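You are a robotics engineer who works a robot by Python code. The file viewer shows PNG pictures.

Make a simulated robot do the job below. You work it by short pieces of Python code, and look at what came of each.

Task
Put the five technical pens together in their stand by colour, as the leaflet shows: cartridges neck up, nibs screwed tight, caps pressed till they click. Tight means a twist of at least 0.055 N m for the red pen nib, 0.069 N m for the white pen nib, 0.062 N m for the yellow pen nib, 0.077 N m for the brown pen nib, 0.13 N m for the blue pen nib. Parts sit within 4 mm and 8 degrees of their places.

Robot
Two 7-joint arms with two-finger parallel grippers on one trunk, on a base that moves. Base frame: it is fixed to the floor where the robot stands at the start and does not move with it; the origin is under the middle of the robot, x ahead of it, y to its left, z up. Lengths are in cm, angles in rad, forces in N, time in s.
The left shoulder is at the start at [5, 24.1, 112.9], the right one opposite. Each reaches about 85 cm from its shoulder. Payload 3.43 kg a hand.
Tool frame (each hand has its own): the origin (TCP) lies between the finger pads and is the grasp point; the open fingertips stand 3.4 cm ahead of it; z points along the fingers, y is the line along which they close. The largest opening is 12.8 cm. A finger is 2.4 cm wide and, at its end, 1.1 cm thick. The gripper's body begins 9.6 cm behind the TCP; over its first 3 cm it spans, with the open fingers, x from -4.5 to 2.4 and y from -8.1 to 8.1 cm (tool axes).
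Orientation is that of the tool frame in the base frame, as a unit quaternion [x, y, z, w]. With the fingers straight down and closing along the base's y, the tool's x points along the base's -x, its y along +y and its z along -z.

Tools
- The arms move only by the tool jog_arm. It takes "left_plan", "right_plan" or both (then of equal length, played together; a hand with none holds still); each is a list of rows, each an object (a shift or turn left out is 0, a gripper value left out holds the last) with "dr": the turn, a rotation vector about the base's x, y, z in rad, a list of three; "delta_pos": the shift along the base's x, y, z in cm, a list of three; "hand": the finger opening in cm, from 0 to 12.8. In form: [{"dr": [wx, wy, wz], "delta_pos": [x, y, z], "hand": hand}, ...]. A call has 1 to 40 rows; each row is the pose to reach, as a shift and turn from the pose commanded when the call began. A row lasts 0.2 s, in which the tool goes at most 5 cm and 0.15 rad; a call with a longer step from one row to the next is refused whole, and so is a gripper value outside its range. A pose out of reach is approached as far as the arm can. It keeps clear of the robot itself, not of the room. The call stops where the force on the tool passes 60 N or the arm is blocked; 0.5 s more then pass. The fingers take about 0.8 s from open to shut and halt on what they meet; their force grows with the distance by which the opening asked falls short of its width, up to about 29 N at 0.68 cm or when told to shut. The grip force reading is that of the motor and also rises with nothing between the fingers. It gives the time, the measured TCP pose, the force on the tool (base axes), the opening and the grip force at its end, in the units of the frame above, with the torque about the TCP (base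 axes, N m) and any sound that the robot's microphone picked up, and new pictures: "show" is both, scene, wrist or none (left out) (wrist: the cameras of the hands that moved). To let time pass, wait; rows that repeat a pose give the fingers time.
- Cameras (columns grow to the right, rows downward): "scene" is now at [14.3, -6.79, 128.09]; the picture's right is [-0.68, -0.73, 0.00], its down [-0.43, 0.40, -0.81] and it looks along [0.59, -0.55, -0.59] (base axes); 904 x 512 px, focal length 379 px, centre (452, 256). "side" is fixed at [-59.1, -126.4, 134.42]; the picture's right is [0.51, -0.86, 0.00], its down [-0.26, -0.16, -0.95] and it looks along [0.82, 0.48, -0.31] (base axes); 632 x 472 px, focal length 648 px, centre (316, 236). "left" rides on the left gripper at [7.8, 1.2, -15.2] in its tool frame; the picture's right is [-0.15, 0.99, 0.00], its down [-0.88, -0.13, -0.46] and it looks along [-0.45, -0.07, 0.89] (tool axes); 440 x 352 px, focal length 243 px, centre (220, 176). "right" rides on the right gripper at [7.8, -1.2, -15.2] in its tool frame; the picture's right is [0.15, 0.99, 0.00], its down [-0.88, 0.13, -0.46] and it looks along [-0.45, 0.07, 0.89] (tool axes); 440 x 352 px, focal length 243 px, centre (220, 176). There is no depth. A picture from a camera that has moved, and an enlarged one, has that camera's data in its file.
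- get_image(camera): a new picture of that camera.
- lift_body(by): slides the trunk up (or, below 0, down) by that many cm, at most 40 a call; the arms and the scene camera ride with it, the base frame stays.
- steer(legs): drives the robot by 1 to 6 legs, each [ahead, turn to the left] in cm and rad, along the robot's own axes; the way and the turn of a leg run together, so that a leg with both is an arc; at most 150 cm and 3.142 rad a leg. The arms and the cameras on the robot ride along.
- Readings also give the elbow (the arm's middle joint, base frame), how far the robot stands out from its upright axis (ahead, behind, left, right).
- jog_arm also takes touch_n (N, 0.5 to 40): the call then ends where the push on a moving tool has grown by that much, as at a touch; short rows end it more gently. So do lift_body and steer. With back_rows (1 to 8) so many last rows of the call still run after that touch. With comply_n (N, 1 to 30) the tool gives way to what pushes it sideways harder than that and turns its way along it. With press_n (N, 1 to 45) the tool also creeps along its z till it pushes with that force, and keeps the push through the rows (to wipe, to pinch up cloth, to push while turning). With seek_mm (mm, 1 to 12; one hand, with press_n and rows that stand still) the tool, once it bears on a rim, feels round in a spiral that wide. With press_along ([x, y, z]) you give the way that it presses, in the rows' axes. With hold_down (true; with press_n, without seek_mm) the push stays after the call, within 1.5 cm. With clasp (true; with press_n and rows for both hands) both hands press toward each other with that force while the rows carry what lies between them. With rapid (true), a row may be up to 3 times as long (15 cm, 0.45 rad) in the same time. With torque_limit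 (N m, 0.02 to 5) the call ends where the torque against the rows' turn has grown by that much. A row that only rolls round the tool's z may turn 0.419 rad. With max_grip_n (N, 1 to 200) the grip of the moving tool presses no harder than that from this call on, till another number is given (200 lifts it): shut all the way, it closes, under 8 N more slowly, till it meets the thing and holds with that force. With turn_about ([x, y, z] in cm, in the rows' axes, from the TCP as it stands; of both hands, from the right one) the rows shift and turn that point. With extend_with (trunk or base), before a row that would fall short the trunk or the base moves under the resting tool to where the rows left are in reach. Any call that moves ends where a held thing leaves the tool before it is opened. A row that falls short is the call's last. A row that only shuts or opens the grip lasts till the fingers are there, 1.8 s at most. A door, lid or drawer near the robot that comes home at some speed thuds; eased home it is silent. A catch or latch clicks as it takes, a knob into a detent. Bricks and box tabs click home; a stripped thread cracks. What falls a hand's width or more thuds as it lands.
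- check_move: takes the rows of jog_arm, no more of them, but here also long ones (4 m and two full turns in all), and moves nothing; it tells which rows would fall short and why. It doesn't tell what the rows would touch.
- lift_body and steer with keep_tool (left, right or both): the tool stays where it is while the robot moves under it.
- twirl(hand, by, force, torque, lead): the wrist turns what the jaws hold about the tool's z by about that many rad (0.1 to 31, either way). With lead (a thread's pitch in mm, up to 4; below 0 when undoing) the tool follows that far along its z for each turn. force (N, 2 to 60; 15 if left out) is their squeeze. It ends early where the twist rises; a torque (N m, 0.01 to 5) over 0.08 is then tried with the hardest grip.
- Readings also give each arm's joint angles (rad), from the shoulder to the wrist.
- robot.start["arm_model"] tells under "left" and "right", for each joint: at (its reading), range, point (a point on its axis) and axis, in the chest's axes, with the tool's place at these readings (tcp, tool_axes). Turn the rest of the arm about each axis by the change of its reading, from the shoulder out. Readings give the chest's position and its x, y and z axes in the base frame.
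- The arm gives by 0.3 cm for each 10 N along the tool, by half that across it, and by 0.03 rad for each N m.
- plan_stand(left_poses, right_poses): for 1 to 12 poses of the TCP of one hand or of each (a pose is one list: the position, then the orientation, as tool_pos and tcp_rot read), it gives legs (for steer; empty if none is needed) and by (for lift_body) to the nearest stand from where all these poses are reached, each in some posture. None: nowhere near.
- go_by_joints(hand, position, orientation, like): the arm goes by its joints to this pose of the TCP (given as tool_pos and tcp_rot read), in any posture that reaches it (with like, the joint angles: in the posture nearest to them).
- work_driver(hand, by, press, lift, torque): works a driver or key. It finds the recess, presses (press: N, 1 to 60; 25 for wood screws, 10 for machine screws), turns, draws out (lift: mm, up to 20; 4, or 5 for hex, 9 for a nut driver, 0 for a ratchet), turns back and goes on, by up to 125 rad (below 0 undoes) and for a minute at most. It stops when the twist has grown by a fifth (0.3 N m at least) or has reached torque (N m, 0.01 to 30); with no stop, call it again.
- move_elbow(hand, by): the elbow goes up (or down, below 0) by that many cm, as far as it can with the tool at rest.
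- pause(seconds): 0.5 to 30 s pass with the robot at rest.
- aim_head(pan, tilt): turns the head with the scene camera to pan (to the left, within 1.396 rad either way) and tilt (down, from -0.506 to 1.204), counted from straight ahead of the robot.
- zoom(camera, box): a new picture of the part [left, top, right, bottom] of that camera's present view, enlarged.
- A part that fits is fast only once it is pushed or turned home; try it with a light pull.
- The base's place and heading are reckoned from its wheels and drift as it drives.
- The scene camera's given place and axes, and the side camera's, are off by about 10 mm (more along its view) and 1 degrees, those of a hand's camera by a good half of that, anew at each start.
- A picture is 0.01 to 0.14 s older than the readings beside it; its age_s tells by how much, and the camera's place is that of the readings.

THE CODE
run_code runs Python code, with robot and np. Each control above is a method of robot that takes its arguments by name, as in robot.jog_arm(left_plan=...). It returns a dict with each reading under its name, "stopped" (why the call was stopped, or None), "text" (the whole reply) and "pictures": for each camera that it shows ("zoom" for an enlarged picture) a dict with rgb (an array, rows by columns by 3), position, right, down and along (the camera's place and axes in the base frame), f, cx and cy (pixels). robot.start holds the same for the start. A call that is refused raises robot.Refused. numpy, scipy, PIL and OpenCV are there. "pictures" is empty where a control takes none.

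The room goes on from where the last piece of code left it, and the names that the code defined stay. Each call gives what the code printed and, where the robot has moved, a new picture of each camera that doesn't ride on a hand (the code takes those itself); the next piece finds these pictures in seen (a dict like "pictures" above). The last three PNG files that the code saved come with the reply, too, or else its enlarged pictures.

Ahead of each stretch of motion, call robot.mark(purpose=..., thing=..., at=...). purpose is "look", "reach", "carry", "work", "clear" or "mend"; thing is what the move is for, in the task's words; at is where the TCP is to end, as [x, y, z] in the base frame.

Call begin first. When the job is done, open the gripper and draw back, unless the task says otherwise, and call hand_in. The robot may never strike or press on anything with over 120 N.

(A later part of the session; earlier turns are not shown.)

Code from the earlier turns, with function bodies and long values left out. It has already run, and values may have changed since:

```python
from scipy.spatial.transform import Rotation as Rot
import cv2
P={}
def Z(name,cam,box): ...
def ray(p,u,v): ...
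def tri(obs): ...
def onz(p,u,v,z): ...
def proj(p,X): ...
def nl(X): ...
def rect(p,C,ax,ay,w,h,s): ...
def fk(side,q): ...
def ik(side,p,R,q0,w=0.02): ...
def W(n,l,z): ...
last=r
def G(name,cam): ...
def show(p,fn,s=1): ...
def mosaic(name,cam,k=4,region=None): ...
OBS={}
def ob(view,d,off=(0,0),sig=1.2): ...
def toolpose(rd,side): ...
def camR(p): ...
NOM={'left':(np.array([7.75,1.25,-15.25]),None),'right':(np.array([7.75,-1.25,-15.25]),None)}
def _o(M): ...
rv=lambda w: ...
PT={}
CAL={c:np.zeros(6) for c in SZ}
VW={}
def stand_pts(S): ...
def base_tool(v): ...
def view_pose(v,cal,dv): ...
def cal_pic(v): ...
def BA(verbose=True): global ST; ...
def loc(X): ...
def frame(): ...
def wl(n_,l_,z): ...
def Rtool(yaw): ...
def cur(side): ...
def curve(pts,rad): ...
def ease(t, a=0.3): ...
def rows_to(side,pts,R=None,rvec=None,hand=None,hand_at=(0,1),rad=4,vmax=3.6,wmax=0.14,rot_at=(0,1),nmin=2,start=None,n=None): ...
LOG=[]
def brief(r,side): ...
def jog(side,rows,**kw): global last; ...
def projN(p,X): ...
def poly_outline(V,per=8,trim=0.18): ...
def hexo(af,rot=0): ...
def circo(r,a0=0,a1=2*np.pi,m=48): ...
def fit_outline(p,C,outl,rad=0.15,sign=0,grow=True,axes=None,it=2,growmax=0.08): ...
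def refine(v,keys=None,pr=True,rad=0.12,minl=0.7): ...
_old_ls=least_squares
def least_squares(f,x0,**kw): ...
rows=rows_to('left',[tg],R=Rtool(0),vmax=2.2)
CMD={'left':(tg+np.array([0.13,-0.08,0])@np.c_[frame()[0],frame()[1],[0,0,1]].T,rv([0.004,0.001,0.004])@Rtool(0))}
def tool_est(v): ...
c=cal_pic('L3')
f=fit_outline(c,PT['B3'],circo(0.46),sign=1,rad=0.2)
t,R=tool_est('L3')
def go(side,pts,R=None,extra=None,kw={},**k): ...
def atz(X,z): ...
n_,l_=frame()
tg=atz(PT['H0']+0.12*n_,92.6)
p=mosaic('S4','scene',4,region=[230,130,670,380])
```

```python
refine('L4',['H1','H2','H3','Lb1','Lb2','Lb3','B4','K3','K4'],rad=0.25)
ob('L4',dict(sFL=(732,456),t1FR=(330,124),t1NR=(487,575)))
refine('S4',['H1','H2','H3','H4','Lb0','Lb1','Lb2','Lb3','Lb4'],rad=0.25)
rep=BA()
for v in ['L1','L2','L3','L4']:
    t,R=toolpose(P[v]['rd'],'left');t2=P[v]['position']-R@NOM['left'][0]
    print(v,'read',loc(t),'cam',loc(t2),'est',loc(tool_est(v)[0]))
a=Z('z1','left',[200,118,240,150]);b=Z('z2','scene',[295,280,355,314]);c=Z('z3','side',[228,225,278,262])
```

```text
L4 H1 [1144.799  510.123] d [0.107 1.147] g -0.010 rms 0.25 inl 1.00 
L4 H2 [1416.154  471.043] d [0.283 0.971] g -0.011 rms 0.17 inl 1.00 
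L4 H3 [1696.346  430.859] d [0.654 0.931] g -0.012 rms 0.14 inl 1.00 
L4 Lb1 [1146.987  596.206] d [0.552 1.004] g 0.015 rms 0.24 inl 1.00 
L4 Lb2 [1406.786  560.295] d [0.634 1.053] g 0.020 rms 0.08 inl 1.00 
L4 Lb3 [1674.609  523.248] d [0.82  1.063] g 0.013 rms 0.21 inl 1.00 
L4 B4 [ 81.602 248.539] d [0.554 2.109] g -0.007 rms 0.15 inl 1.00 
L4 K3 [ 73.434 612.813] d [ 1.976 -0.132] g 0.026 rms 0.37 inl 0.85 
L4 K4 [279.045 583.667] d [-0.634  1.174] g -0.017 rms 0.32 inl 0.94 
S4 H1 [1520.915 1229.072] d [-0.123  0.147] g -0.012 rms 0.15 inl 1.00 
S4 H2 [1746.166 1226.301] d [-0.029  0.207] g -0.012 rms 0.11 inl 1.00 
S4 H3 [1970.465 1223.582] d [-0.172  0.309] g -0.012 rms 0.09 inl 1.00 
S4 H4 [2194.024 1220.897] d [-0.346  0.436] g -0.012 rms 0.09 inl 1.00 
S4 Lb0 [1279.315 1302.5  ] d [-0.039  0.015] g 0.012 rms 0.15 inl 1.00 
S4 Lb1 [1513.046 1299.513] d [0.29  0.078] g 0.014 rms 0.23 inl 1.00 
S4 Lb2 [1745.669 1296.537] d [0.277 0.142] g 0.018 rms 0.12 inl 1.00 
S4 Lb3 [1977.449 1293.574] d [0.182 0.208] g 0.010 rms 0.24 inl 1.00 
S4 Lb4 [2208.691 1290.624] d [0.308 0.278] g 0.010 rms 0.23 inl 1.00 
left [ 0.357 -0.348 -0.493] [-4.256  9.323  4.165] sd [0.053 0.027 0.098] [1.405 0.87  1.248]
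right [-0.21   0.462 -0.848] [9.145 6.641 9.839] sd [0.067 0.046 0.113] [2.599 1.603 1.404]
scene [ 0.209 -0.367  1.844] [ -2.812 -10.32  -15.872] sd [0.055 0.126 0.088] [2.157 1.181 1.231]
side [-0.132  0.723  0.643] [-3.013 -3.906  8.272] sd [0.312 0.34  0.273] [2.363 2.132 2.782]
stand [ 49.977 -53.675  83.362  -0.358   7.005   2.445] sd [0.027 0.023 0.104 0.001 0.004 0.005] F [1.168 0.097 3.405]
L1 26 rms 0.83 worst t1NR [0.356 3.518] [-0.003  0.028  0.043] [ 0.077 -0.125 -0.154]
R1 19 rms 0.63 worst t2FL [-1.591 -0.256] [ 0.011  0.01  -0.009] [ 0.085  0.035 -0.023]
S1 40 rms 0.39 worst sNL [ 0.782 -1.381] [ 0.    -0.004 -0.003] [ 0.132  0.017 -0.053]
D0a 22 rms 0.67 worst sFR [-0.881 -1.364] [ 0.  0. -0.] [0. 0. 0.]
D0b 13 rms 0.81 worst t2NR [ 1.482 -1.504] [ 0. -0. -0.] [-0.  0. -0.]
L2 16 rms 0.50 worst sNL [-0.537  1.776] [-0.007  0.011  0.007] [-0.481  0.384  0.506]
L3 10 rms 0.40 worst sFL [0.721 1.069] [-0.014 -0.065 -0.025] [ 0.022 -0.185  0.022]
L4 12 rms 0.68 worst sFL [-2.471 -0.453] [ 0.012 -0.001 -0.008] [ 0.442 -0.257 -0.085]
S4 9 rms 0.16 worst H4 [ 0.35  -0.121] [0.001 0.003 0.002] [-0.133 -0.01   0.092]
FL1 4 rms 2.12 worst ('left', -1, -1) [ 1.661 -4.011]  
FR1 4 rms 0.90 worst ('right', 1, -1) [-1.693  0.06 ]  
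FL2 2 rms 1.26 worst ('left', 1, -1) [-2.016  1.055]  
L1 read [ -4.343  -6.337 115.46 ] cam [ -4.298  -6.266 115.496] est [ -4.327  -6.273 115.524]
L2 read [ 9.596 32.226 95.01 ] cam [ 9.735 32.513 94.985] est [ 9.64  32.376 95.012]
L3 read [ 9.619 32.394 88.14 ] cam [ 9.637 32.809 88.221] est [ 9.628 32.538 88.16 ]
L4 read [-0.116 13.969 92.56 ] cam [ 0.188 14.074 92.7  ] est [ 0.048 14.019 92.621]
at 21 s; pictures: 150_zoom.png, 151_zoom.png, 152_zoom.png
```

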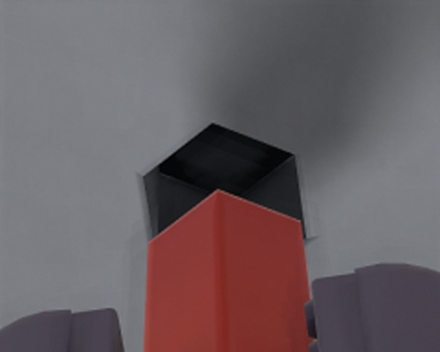

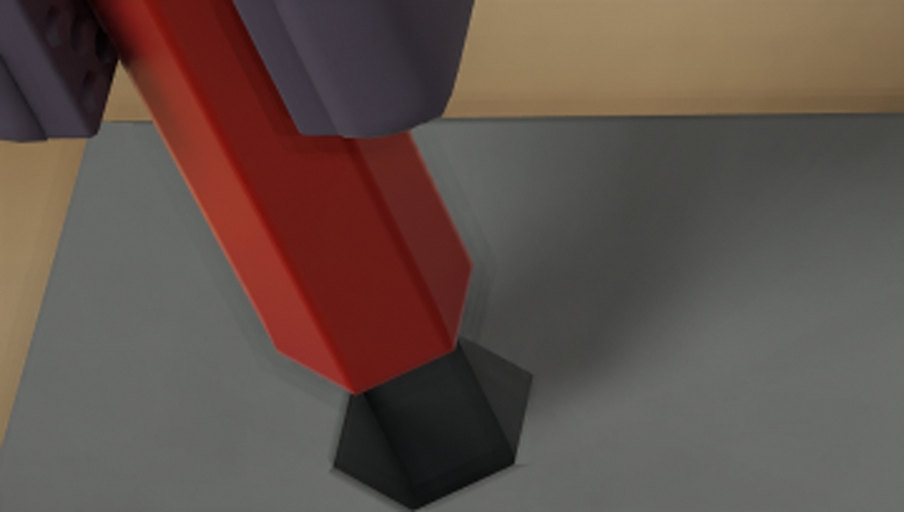

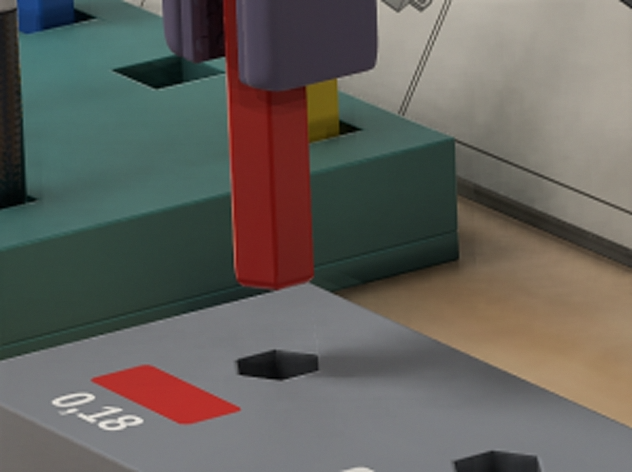

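```python
def zc(z,v):
    q=cal_pic(v);p=P[z] if isinstance(z,str) else z;q.update(rgb=p['rgb'],f=p['f'],cx=p['cx'],cy=p['cy']);return q
c1,c2,c3=zc('z1','L4'),zc('z2','S4'),zc('z3','D0a')
n_,l_=frame()
def hv(C,af,k,yaw=0):a=k*np.pi/3+yaw;return C+af/2/np.cos(np.pi/6)*(n_*np.cos(a)+l_*np.sin(a))
def fitfoot(obs,C0,af):
    def f(x):
        C=C0+n_*x[0]+l_*x[1]+[0,0,x[2]]
        return np.concatenate([(proj(c,hv(C,x[4],k,x[3]))-uv)/c['f']*np.linalg.norm(C-c['position']) for c,k,uv in obs])
    s=_old_ls(f,[0,0,0,0,af]);return s.x,np.abs(s.fun).max()
print('foot',fitfoot([(c1,0,(218,190)),(c1,1,(148,242)),(c1,5,(300,222)),(c2,3,(357,394)),(c2,2,(277,349)),(c2,4,(455,348)),(c2,5,(472,265))],PT['H0'],1.4))
print('hole',fitfoot([(c1,0,(212,123)),(c1,1,(141,175)),(c1,5,(294,153)),(c2,3,(412,511)),(c2,2,(334,466)),(c2,4,(514,462)),(c2,5,(532,376))],PT['H0'],1.48))
print(proj(c3,PT['H0']),proj(c3,PT['H0']+[0,0,1.7]))
print(P['z1']['position'],P['L4']['position'],P['z1']['age_s'],seen['scene']['position'],P['S4']['position'],P['S1']['position'])
t,R=toolpose(last,'left');print(t,Rot.from_matrix(camR(P['L4'])@NOM['left'][1].T@R.T).as_rotvec())
for r in LOG:
    q=np.array(r['left_joint angles']);a,b,_=fk('left',q);Rc=np.array(r['chest axes']);print(loc(np.array(r['chest position'])+Rc.T@a),loc(np.array(r['chest position'])+Rc@a),loc(r['left_tool_pos']),r['chest position'],Rc[0],r['robot x, y, heading'])
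```

```text
foot (array([-0.024, -0.022,  1.825, -0.001,  1.387]), np.float64(0.016174790565379342))
hole (array([ 0.017,  0.012, -0.011, -0.   ,  1.473]), np.float64(0.016912327456096367))
[278.198 366.71 ] [274.419 278.889]
[ 61.91 -44.43 107.95] [ 61.91 -44.43 107.95] 0.018 [ 25.38 -45.78 125.54] [ 25.38 -45.78 125.54] [ 25.38 -45.78 125.58]
[ 54.76 -40.55  92.56] [-0.001  0.     0.001]
[ 9.626 32.292 94.97 ] [-28.659  58.652  94.972] [ 9.596 32.226 95.01 ] [11.05, -39.86, 112.89] [ 0.924 -0.383  0.   ] [10.77, -40.13, -0.388]
[ 9.462 32.527 88.156] [-28.902  58.765  88.156] [ 9.619 32.394 88.14 ] [11.02, -39.77, 113.1] [ 0.924 -0.383  0.   ] [10.77, -40.13, -0.388]
[ 0.011 13.965 92.575] [-22.453  38.912  92.575] [-0.116 13.969 92.56 ] [11.06, -39.82, 112.82] [ 0.924 -0.383  0.   ] [10.77, -40.13, -0.388]
at 21 s; pictures: none, as the robot has not moved
```

```python
c0=CMD['left'][0];tg=c0+0.04*n_+0.035*l_
r=go('left',[atz(tg,91.4),atz(tg,87.5)],rad=0.3,vmax=0.5,kw=dict(touch_n=4))
print(r['text'])
p=mosaic('L5','left',4,region=[0,0,440,260]);show(p['rgb'][:1056],'l.png')
```

```text
t=24.0 stop: stopped in row 14 (left hand): the force on the tool changed by as much as was asked; the commanded pose now lies on the row's line, as far along as the tool got | loc [ 0.152 13.994 88.21 ] rot [0.    0.    0.002] F [-0.9, -0.1, 0.2] M [0.02, 0.0, 0.01] w 1.35 g 18.9 q [ 1.99  0.65 -2.11  1.98 -1.37  1.2   1.24] chestz 113.01
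    ["left joints allow a turn about the tool's z of: [4.189, -1.92]", "stopped in row 14 (left hand): the force on the tool changed by as much as was asked; the commanded pose now lies on the row's line, as far along as the tool got"]
    meas-cmd [0. 0. 0.] [0. 0. 0.] rows 15
time: 24.0
left_tool_pos: [55.02, -40.62, 88.21]
left_tcp_rot: [0.984, -0.177, 0.0, 0.0]
left_wrist_force: [-0.9, -0.1, 0.2]
left_moment: [0.02, 0.0, 0.01]
left_gripper_width: 1.35
left_gripper_force: 18.9
left_joint angles: [1.986, 0.654, -2.11, 1.984, -1.367, 1.196, 1.239]
left_elbow: [53.82, -12.37, 122.5]
right_tool_pos: [22.15, -86.2, 109.15]
right_tcp_rot: [0.195, 0.981, 0.0, 0.0]
right_wrist_force: [-0.6, 0.3, -1.0]
right_moment: [0.01, 0.01, 0.0]
right_gripper_width: 12.82
right_gripper_force: 0.0
right_joint angles: [0.276, 1.836, 0.3, 2.108, -1.025, 1.906, -2.506]
right_elbow: [-5.55, -91.44, 122.02]
left joints allow a turn about the tool's z of: [4.189, -1.92]
trunk travel left (down, up): [-30.1, 10.0]
robot x, y, heading: [10.77, -40.13, -0.388]
stands out: [50.9, 28.0, 48.6, 60.9]
chest position: [11.03, -39.82, 113.01]
chest axes: [[0.9238, -0.383, 0.0001], [0.383, 0.9238, 0.0001], [-0.0001, 0.0, 1.0]]
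head pan, tilt: [0.002, 0.899]
stopped in row 14 (left hand): the force on the tool changed by as much as was asked; the commanded pose now lies on the row's line, as far along as the tool got
at 24 s; pictures: scene, side, l.png
```

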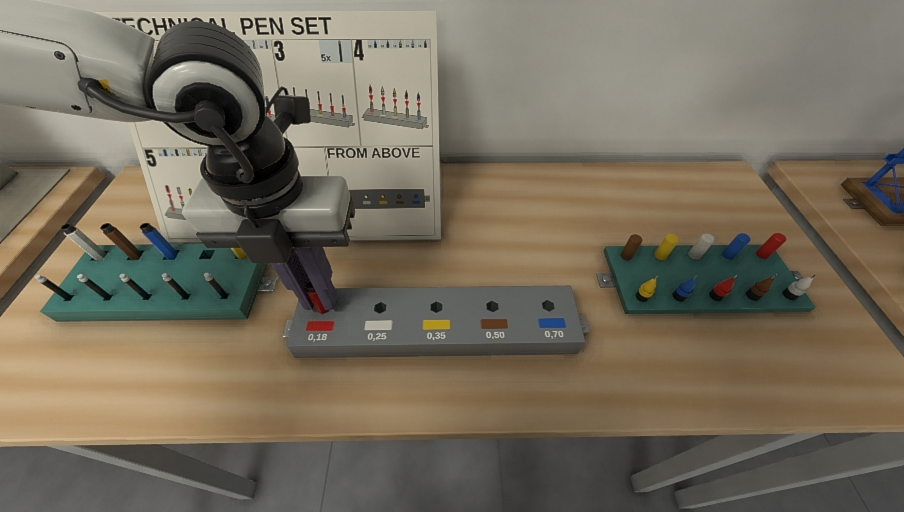

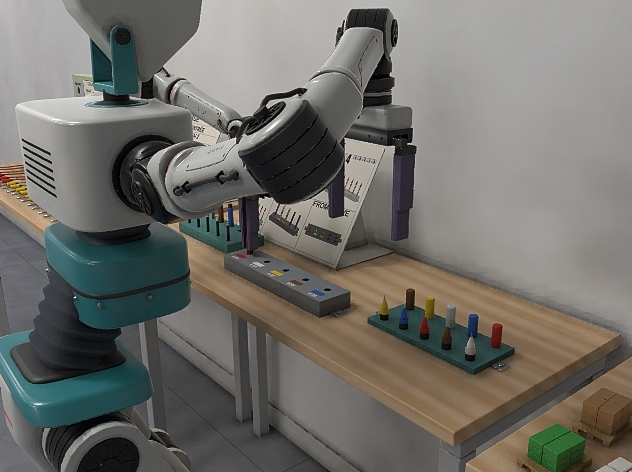

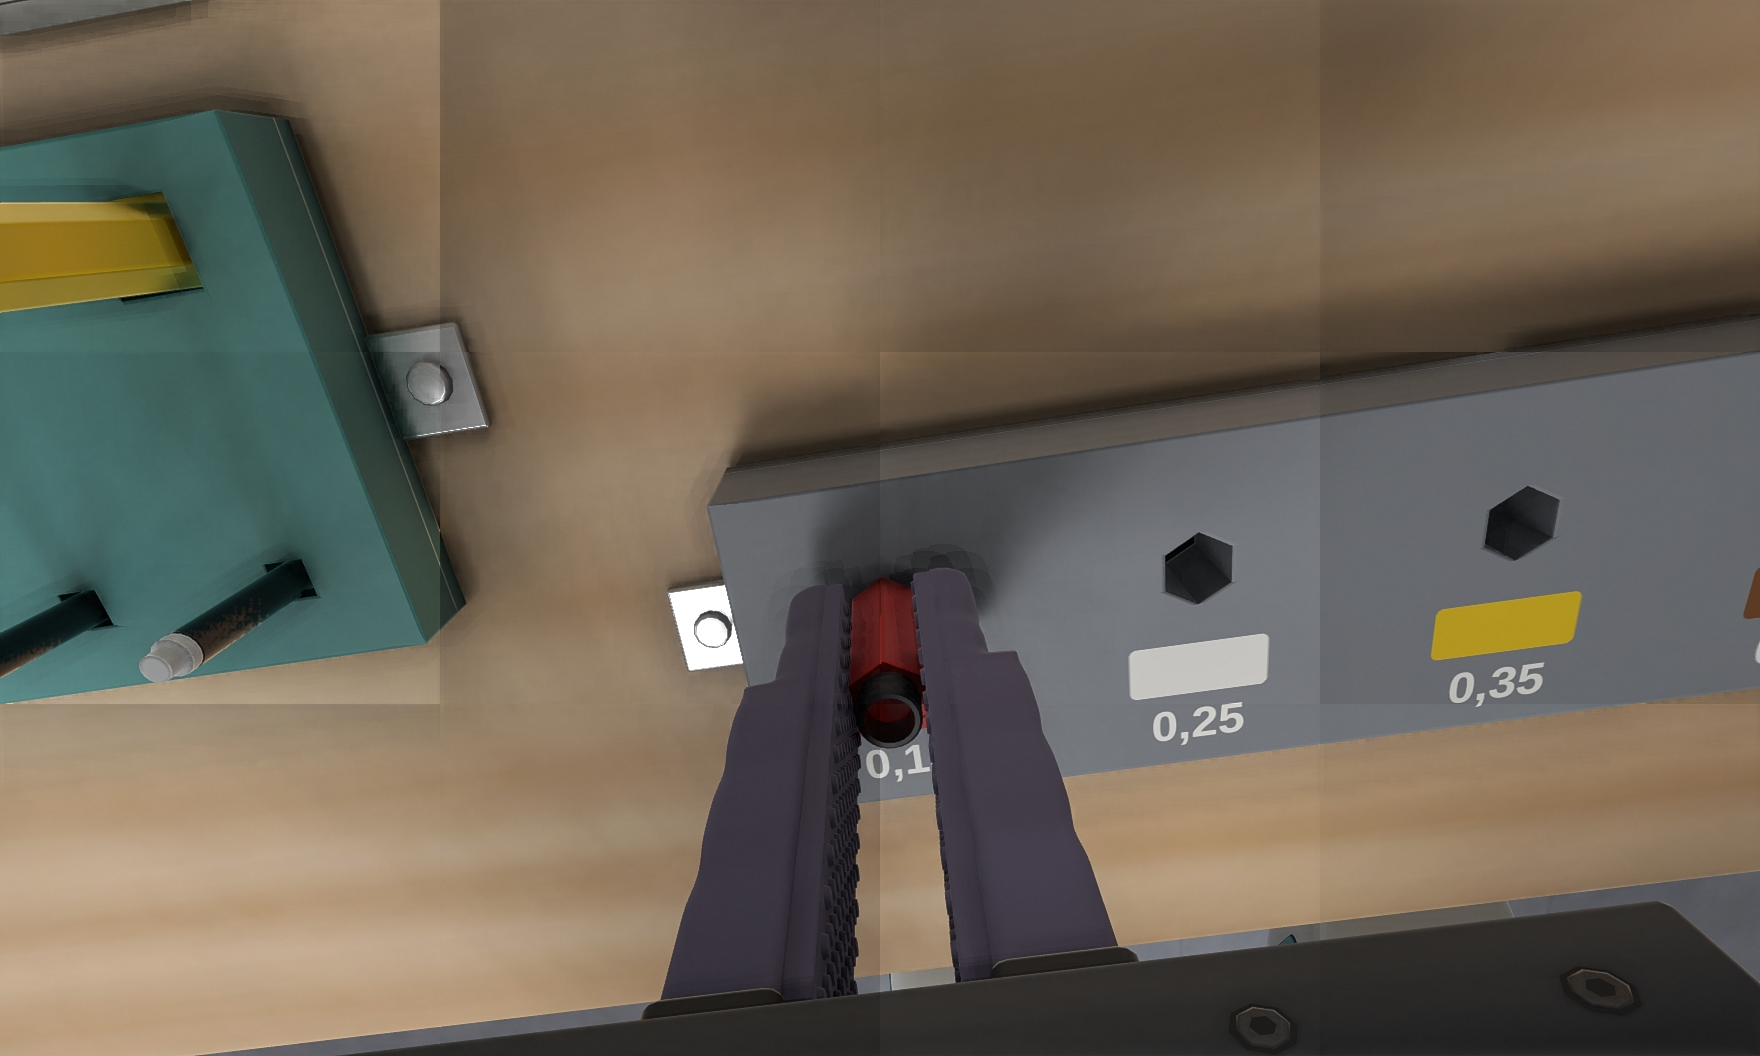

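```python
CMD['left']=(atz(tg,88.21),Rtool(0))
def go(side,pts,R=None,extra=None,kw={},pre=None,**k):
    st=CMD.get(side) or cur(side)
    rows=rows_to(side,pts,R=R,start=st,**k)
    if pre:rows=[dict(e) for e in pre]+rows
    if extra:rows+= [dict(rows[-1],**e) for e in extra]
    r=jog(side,rows,**kw);t,Rm=cur(side)
    if r['stopped'] is None: CMD[side]=(np.array(pts[-1],float),st[1] if R is None else R)
    else:
        X=np.array([[0,0,0]]+[a.get('delta_pos',[0,0,0]) for a in rows],float)+st[0];Wv=np.array([[0,0,0]]+[a.get('dr',[0,0,0]) for a in rows],float)
        ss=np.linspace(0,len(X)-1,100*len(X));XX=np.c_[[np.interp(ss,range(len(X)),X[:,i]) for i in range(3)]].T
        j=np.argmin(np.linalg.norm(XX-t,axis=1));w=np.array([np.interp(ss[j],range(len(X)),Wv[:,i]) for i in range(3)])
        CMD[side]=(XX[j],rv(w)@st[1])
    print('    meas-cmd',loc(t)-loc(CMD[side][0]),Rot.from_matrix(Rm@CMD[side][1].T).as_rotvec(),'rows',len(rows))
    return r
def brief(r,side):
    t,R=toolpose(r,side);e=Rot.from_matrix(R@Rtool(0).T).as_rotvec()
    print('t=%.1f'%r['time'],'stop:',r['stopped'],'| loc',loc(t),'rot',e,'F',r[side+'_wrist_force'],'M',r[side+'_moment'],'w',r[side+'_gripper_width'],'g',r[side+'_gripper_force'],'q',np.round(r[side+'_joint angles'],2),'chestz',r['chest position'][2])
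    known=('time','left_','right_','trunk travel','robot x','stands out','chest ','head pan','left joints allow','right joints allow')
    ex=[l for l in r['text'].split('\n') if not l.startswith(known) and l!=r['stopped']]
    if ex:print('   ',ex)
for k,uv in ((2,(160,168)),(4,(293,156))):
    V=hv(PT['H0'],1.475,k);zs=np.linspace(-4,0,401);d=[np.linalg.norm(proj(c1,V+[0,0,z])-uv) for z in zs];print('floor',zs[np.argmin(d)],min(d))
refine('L5',['H1','H2','Lb1','Lb2','K4'],rad=0.25);ob('L5',dict(sFL=(708,507),t1FR=(217,110),t1NR=(426,642)))
rep=BA(False);t,R=tool_est('L5');print('est',loc(t),'cmd',loc(CMD['left'][0]))
a=Z('z1','left',[280,122,320,154])
```

```text
floor -3.0 0.4490907352352151
floor -2.74 3.3950373896511383
L5 H1 [1198.492  569.188] d [-2.264  0.342] g -0.009 rms 0.24 inl 1.00 
L5 H2 [1521.613  523.864] d [-1.534  0.393] g -0.012 rms 0.23 inl 1.00 
L5 Lb1 [1198.496  667.413] d [-1.726  0.449] g 0.017 rms 0.24 inl 1.00 
L5 Lb2 [1505.212  626.39 ] d [-1.351  0.776] g 0.021 rms 0.07 inl 1.00 
L5 K4 [155.982 669.195] d [-3.829 -1.81 ] g 0.030 rms 0.40 inl 0.75 
est [ 0.13  14.091 88.16 ] cmd [ 0.164 14.03  88.21 ]
at 24 s; pictures: 167_zoom.png
```

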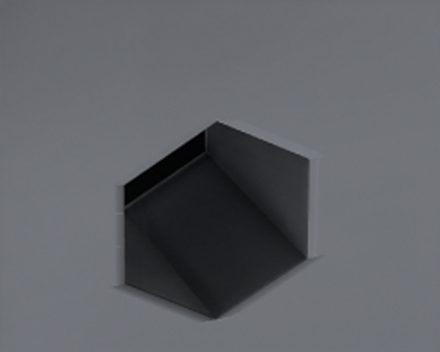

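```python
c=zc('z1','L5')
V=hv(PT['H1'],1.475,4);zs=np.linspace(-4,0,401);d=[np.linalg.norm(proj(c,V+[0,0,z])-(208,153)) for z in zs];print('floor',zs[np.argmin(d)],min(d))
im=P['z3']['rgb'].copy()
big=cv2.resize(im[200:400,200:360],None,fx=5,fy=5,interpolation=cv2.INTER_CUBIC)
big=np.clip(big*1.6,0,255).astype(np.uint8)
C=PT['H0']+n_*-0.024+l_*-0.022+[0,0,1.825]
for k in range(6):
    u=(proj(c3,hv(C,1.39,k))-[200,200])*5;cv2.circle(big,tuple(int(a) for a in u),4,(0,255,0),-1)
    u=(proj(c3,hv(PT['H0'],1.475,k))-[200,200])*5;cv2.circle(big,tuple(int(a) for a in u),4,(0,255,255),-1)
show(big,'foot.png')
a=Z('z2','scene',[205,80,285,125]);show(a,'leaf.png')
```

```text
floor -2.76 1.4842799453319624
at 24 s; pictures: foot.png, leaf.png
```

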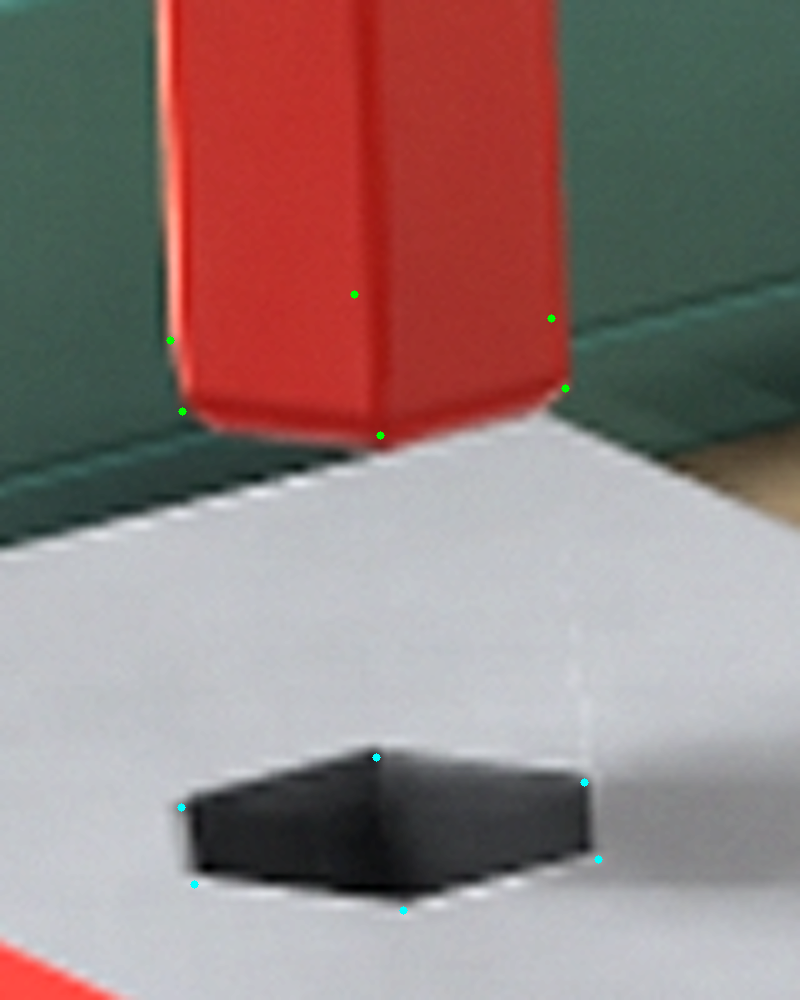

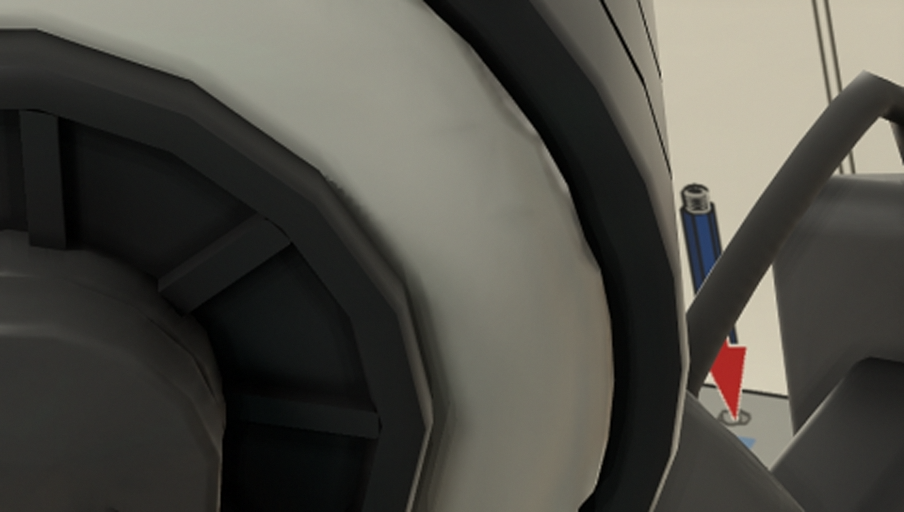

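```python
def locate(v,keys,rad=0.25,pr=False):
    VW.pop(v,None);OBS.pop(v,None)
    refine(v,keys,pr=pr,rad=rad,minl=0.85);o=OBS.get(v,{});p=P[v];ks=list(o)
    if not ks: print('no features');return None
    def f(dv):
        t,R=view_pose(v,CAL[p['cam']],dv);X=(np.array([PT[k] for k in ks])-t)@R;O=np.array([o[k] for k in ks])
        e=(X[:,:2]/X[:,2:]*p['f']+[p['cx'],p['cy']]-O[:,:2])/O[:,2:]
        return np.r_[e.ravel(),dv/np.r_[[.06]*3,[.001]*3]]
    s=_old_ls(f,np.zeros(6),loss='soft_l1',f_scale=2);VW[v]=s.x
    print('  locate',v,ks,'rms %.2f'%np.sqrt((s.fun[:-6]**2).mean()),'dv',s.x[:3],s.x[3:]*1000)
    return s.x
def in_tool(v,zt,outl,sign,rad=0.25,**k):
    t,R=tool_est(v);c=cal_pic(v);f=fit_outline(c,t+R@np.array([0,0,zt]),outl,sign=sign,rad=rad,**k)
    o=R.T@(f['X']-t);print('  in tool',o,'g %.3f rms %.2f inl %.2f'%(f['g'],f['rms'],f['inl']));return o
fl=lambda X:[float(a) for a in X]
NV=[10]
def view(cam,region=None):
    NV[0]+=1;v=cam[0].upper()+str(NV[0]) if cam!='side' else 'D%d'%NV[0]
    mosaic(v,cam,4,region=region or ([0,0,440,260] if cam in('left','right') else None));return v
def pick_barrel(b,name):
    c0=CMD['left'][0];tg=atz(PT[b],88.2)
    robot.mark(purpose='reach',thing=name+' pen barrel',at=fl(tg))
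    r=go('left',[atz(c0,94.5),atz(tg,94.5),tg],R=Rtool(0),rad=[(2,4),(4,2)],extra=[dict(hand=0.0)])
    return r
def release(side,thing,w):
    robot.mark(purpose='clear',thing=thing,at=fl(CMD[side][0]))
    return jog(side,[dict(hand=w)])
release('left','red pen barrel',3.4)
r=pick_barrel('B0','white')
v=view('left');locate(v,['B1','B2','B4','K0','K1','K2','K3']);t,R=tool_est(v);print(loc(t))
off=in_tool(v,t[2]-PT['B0'][2],circo(0.455),1)
show(P[v]['rgb'][:1056],'l.png',0.6)
```

```text
t=24.8 stop: None | loc [ 0.11  13.978 88.22 ] rot [0.    0.    0.002] F [0.2, -0.1, 0.2] M [-0.01, 0.02, -0.02] w 3.47 g 0.0 q [ 1.99  0.66 -2.11  1.98 -1.37  1.2   1.24] chestz 113.01
t=30.1 stop: None | loc [ 9.378 47.411 88.12 ] rot [0.    0.    0.002] F [-0.6, 0.9, -0.1] M [0.0, 0.0, 0.03] w 1.32 g 18.2 q [ 1.92  1.12 -2.14  1.3  -1.35  1.38  0.15] chestz 113.06
    meas-cmd [-0.143 -0.122 -0.08 ] [0.    0.    0.002] rows 18
  locate L11 ['B1', 'B2', 'K2'] rms 0.59 dv [ 0.083 -0.047 -0.012] [-0.119  0.053  0.722]
[ 9.533 47.563 88.154]
  in tool [-0.06   0.042 -0.416] g -0.027 rms 0.39 inl 0.75
at 30 s; pictures: scene, side, l.png
```

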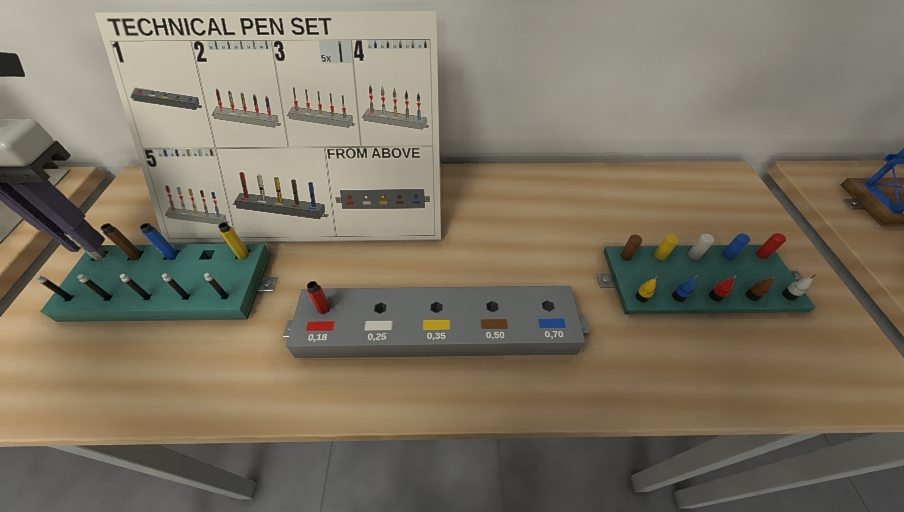

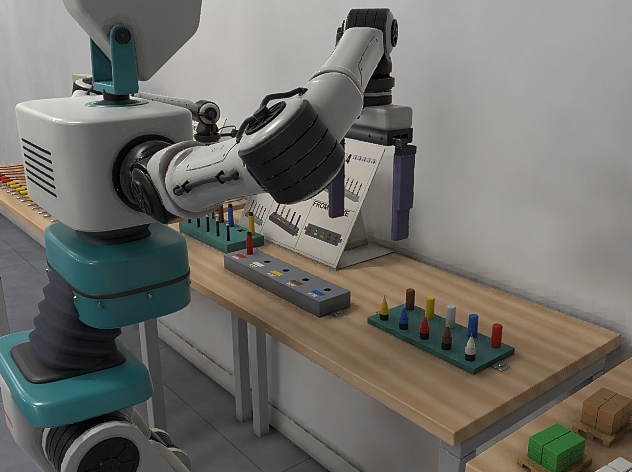

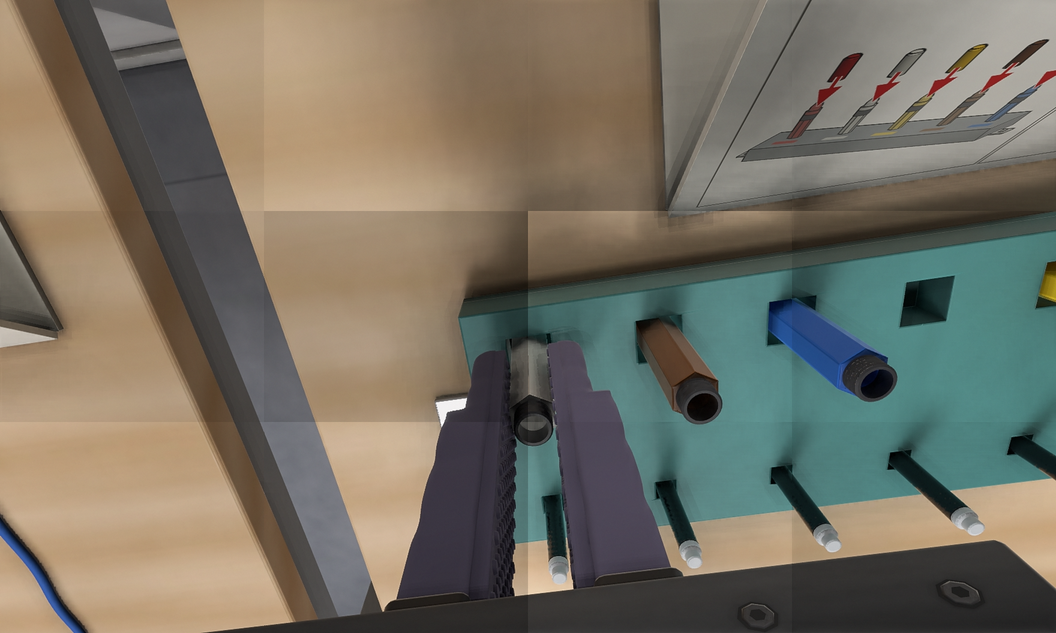

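```python
def hexpart(af,sides):
    X,N=hexo(af);m=np.concatenate([np.arange(6*s,6*s+6) for s in sides]);return X[m],N[m]
def carry_barrel(h,name,offx):
    n_,l_=frame();tg=atz(PT[h]-offx*n_+0.02*l_,91.8)
    robot.mark(purpose='carry',thing=name+' pen barrel',at=fl(atz(tg,88.2)))
    go('left',[atz(CMD['left'][0],98.5),atz(tg,98.5),tg],R=Rtool(0),rad=[(3,3),(5,4)])
    i=int(h[1]);v=view('left')
    locate(v,['H%d'%j for j in range(i+1,5)]+['Lb%d'%j for j in range(5) if j!=i]);t,R=tool_est(v)
    c=cal_pic(v);C=t+R@np.array([offx,0.02,7.43])
    f=fit_outline(c,C,hexpart(1.39,[0,5]),grow=False,rad=0.08,growmax=0)
    d=loc(f['X'])-loc(PT[h]);print('  tool',loc(t),'cmd',loc(CMD['left'][0]),'\n  foot pred',loc(C)-loc(PT[h]),'seen',d,'rms %.2f inl %.2f'%(f['rms'],f['inl']))
    vs=view('scene',[280,280,590,340]);locate(vs,['H%d'%j for j in range(i+1,5)]+['Lb%d'%j for j in range(5)])
    cs=cal_pic(vs);f2=fit_outline(cs,C,hexpart(1.39,[2,3]),grow=False,rad=0.08,growmax=0)
    X,e=tri([(c,*f['uv']),(cs,*f2['uv'])]);d2=loc(X)-loc(PT[h]);print('  scene',loc(f2['X'])-loc(PT[h]),'inl %.2f'%f2['inl'],'both',d2,e)
    ims=[]
    for cc in (c,cs):
        u=proj(cc,C).astype(int);im=cv2.resize(cc['rgb'][u[1]-60:u[1]+60,u[0]-60:u[0]+60],None,fx=4,fy=4,interpolation=cv2.INTER_CUBIC)
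        for k in range(6):
            w=(proj(cc,hv(X,1.39,k))-(u-60))*4;cv2.circle(im,tuple(int(a) for a in w),2,(0,255,0),-1)
        ims.append(im)
    show(np.hstack(ims),'foot.png')
    return d2
d=carry_barrel('H1','white',-0.04)
```

```text
t=34.4 stop: None | loc [-0.137  6.871 91.94 ] rot [0.    0.    0.002] F [-0.7, 0.4, 0.4] M [-0.01, 0.02, -0.01] w 1.32 g 18.2 q [ 1.98  0.47 -1.97  1.88 -1.27  1.28  1.34] chestz 112.96
    meas-cmd [-0.177 -0.153  0.14 ] [0.    0.    0.002] rows 20
  locate L12 ['H2', 'H3', 'H4', 'Lb0', 'Lb2', 'Lb3'] rms 0.31 dv [ 0.049 -0.059 -0.105] [-0.349 -0.172 -0.285]
  tool [ 0.006  7.006 91.883] cmd [ 0.04   7.024 91.8  ] 
  foot pred [-0.037 -0.016  1.093] seen [ 0.013 -0.031  1.093] rms 0.10 inl 1.00
  locate S13 ['H2', 'H3', 'H4', 'Lb0', 'Lb1', 'Lb2', 'Lb3', 'Lb4'] rms 0.38 dv [-0.001  0.005  0.003] [-0.262  0.015  0.072]
  scene [-0.074 -0.042  1.093] inl 1.00 both [-0.019 -0.025  1.003] [0.0, 0.0]
at 34 s; pictures: scene, side, foot.png
```

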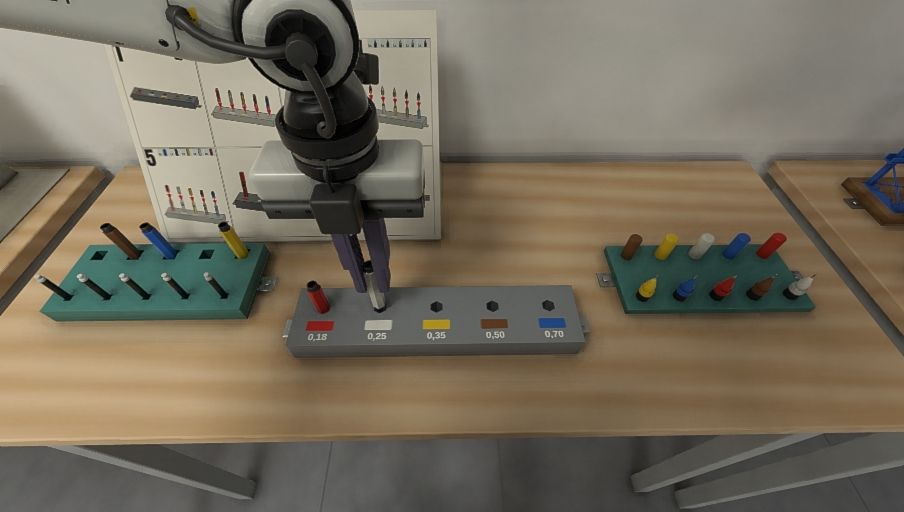

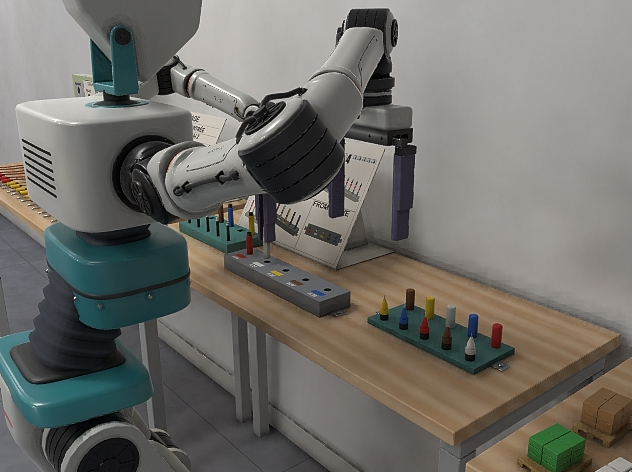

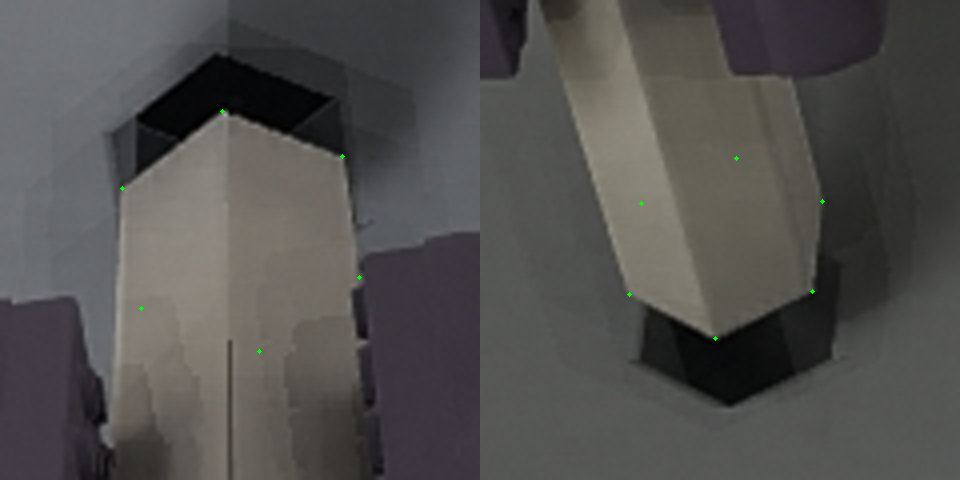

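```python
def insert_barrel(d):
    n_,l_=frame();tg=CMD['left'][0]-d[0]*n_-d[1]*l_
    r=go('left',[atz(tg,91.2),atz(tg,87.8)],rad=0.2,vmax=0.5,kw=dict(touch_n=4))
    return r['stopped'] is not None and abs(CMD['left'][0][2]-88.2)<0.25
def grip_offset(b,keys):
    v=view('left');locate(v,keys);t,R=tool_est(v);print('  tool',loc(t),'cmd',loc(CMD['left'][0]))
    return in_tool(v,t[2]-PT[b][2],circo(0.455),1,rad=0.15)
ok=insert_barrel(d);print(ok)
if ok:
    release('left','white pen barrel',3.4)
    r=pick_barrel('B4','yellow')
    off=grip_offset('B4',['B2','B1','K2','K3','K4','Lb0'])
    assert 1.2<r['left_gripper_width']<1.45
    d=carry_barrel('H2','yellow',float(np.clip(off[0],-0.1,0.1)))
```

```text
t=37.2 stop: stopped in row 12 (left hand): the force on the tool changed by as much as was asked; the commanded pose now lies on the row's line, as far along as the tool got | loc [-0.033  6.964 88.13 ] rot [-0.002  0.     0.002] F [-0.5, -1.1, 0.0] M [-0.01, 0.03, -0.01] w 1.32 g 17.9 q [ 1.92  0.45 -2.02  1.89 -1.34  1.2   1.36] chestz 113.01
    meas-cmd [-0.091 -0.086 -0.   ] [-0.002  0.     0.002] rows 12
True
t=37.9 stop: None | loc [ 0.003  7.126 88.1  ] rot [-0.002  0.     0.002] F [-0.4, 0.8, 0.8] M [0.03, 0.02, -0.01] w 3.42 g 0.1 q [ 1.93  0.45 -2.03  1.89 -1.34  1.2   1.36] chestz 113.01
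t=42.5 stop: None | loc [ 9.474 27.366 87.99 ] rot [0.    0.    0.002] F [0.7, -0.3, 0.7] M [-0.01, 0.01, 0.0] w 1.33 g 19.2 q [ 1.89  0.86 -2.08  1.61 -1.37  1.31  0.71] chestz 113.25
    meas-cmd [-0.034 -0.15  -0.21 ] [0.    0.    0.002] rows 15
  locate L14 ['B2', 'B1', 'K4'] rms 0.19 dv [-0.008 -0.006  0.025] [ 0.136 -0.144  0.191]
  tool [ 9.512 27.443 88.134] cmd [ 9.508 27.516 88.2  ]
  in tool [ 0.005  0.055 -0.443] g -0.013 rms 0.47 inl 0.85
t=46.2 stop: None | loc [-0.137  0.018 91.82 ] rot [0.    0.    0.002] F [0.2, 0.2, -0.1] M [0.01, -0.01, -0.02] w 1.33 g 19.3 q [ 1.97  0.24 -1.96  1.74 -1.21  1.25  1.4 ] chestz 112.96
    meas-cmd [-0.132 -0.002  0.02 ] [0.    0.    0.002] rows 17
  locate L15 ['H3', 'H4', 'Lb0', 'Lb1', 'Lb3', 'Lb4'] rms 0.39 dv [ 0.002 -0.101  0.027] [-0.059 -0.134 -0.243]
  tool [-0.082  0.031 91.837] cmd [-0.005  0.02  91.8  ] 
  foot pred [-0.078  0.007  1.048] seen [-0.043  0.01   1.048] rms 0.09 inl 1.00
  locate S16 ['H3', 'H4', 'Lb0', 'Lb1', 'Lb2', 'Lb3', 'Lb4'] rms 0.42 dv [ 0.002  0.01  -0.001] [-0.224  0.017  0.098]
  scene [-0.091  0.009  1.048] inl 1.00 both [-0.06   0.011  0.997] [0.0, 0.0]
at 46 s; pictures: scene, side, foot.png
```

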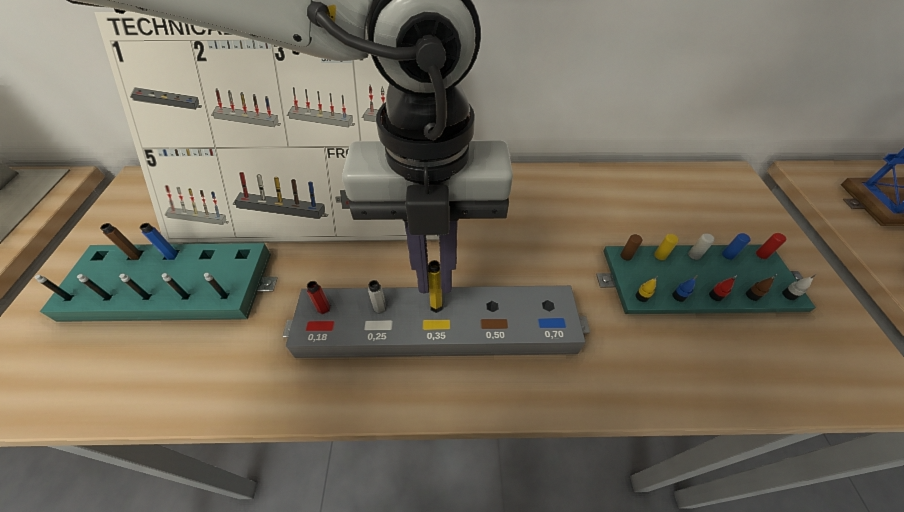

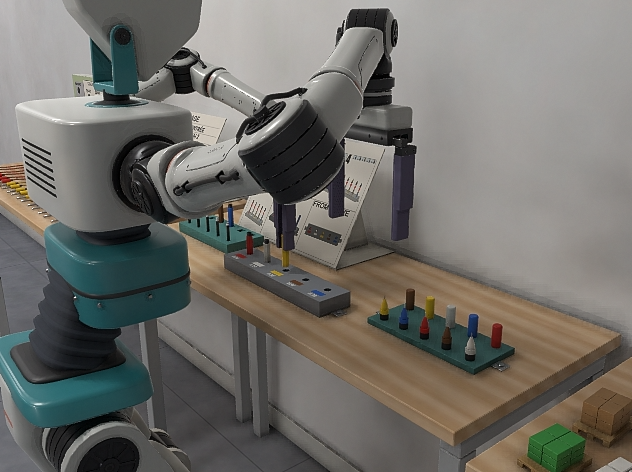

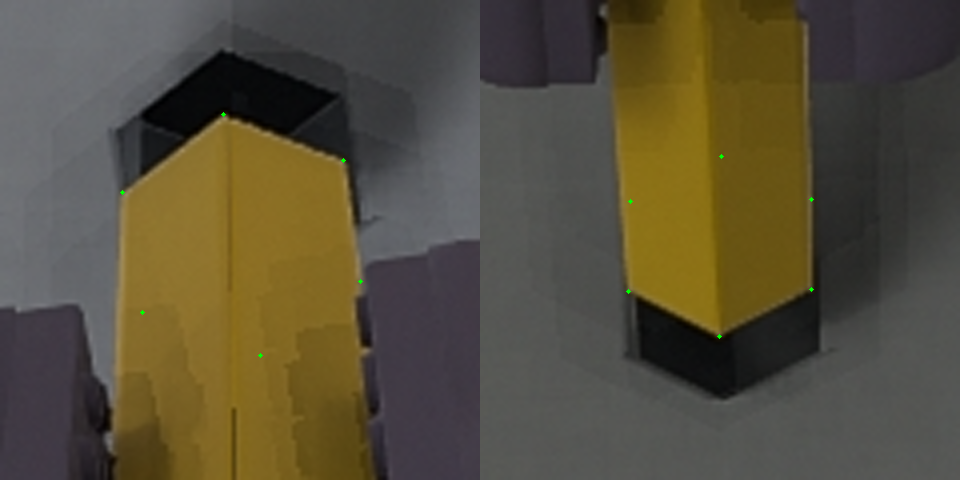

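```python
ok=insert_barrel(d);print(ok)
if ok:
    release('left','yellow pen barrel',3.4)
    r=pick_barrel('B1','brown')
    off=grip_offset('B1',['B2','K0','K1','K2','K3','K4'])
    assert 1.2<r['left_gripper_width']<1.45
    d=carry_barrel('H3','brown',float(np.clip(off[0],-0.1,0.1))-0.04)
```

```text
t=49.0 stop: stopped in row 12 (left hand): the force on the tool changed by as much as was asked; the commanded pose now lies on the row's line, as far along as the tool got | loc [ 0.104 -0.085 88.1  ] rot [-0.002  0.     0.002] F [-0.6, -0.3, 0.5] M [-0.02, 0.0, -0.01] w 1.33 g 18.7 q [ 1.91  0.23 -2.    1.74 -1.28  1.19  1.42] chestz 112.96
    meas-cmd [ 0.049 -0.093  0.   ] [-0.002  0.     0.002] rows 12
True
t=49.8 stop: None | loc [ 0.104 -0.085 88.1  ] rot [0.    0.    0.002] F [-1.0, 0.1, 0.9] M [-0.02, 0.03, -0.05] w 3.43 g 0.0 q [ 1.91  0.23 -2.    1.74 -1.28  1.18  1.42] chestz 112.96
t=55.5 stop: None | loc [ 9.425 42.603 88.25 ] rot [0.    0.002 0.002] F [0.5, -0.4, 0.4] M [-0.02, 0.01, 0.02] w 1.35 g 16.8 q [ 1.93  1.09 -2.13  1.42 -1.37  1.37  0.3 ] chestz 112.96
    meas-cmd [-0.082  0.065  0.05 ] [0.    0.002 0.002] rows 21
  locate L17 ['B2', 'K2', 'K3'] rms 0.57 dv [-0.007 -0.046 -0.059] [-0.062 -0.274  0.509]
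  tool [ 9.521 42.668 88.328] cmd [ 9.507 42.538 88.2  ]
  in tool [-0.015  0.028 -0.244] g -0.002 rms 0.12 inl 1.00
t=60.2 stop: None | loc [ 0.01  -6.942 91.76 ] rot [0.    0.    0.002] F [-0.2, 0.1, -0.7] M [0.01, 0.01, 0.03] w 1.34 g 16.3 q [ 1.96  0.02 -1.94  1.54 -1.15  1.25  1.41] chestz 113.01
    meas-cmd [-0.045  0.042 -0.04 ] [0.    0.    0.002] rows 22
  locate L18 ['H4', 'Lb0', 'Lb1', 'Lb2', 'Lb4'] rms 0.39 dv [-0.011 -0.056  0.015] [-0.419  0.103 -0.611]
  tool [ 0.036 -6.932 91.858] cmd [ 0.055 -6.984 91.8  ] 
  foot pred [-0.026  0.047  1.069] seen [0.07  0.132 1.069] rms 0.22 inl 0.42
  locate S19 ['H4', 'Lb0', 'Lb1', 'Lb2', 'Lb3', 'Lb4'] rms 0.41 dv [0.004 0.007 0.003] [-0.301 -0.007  0.083]
  scene [-0.09   0.052  1.069] inl 0.83 both [0.008 0.085 0.922] [0.05, 0.05]
at 60 s; pictures: scene, side, foot.png
```

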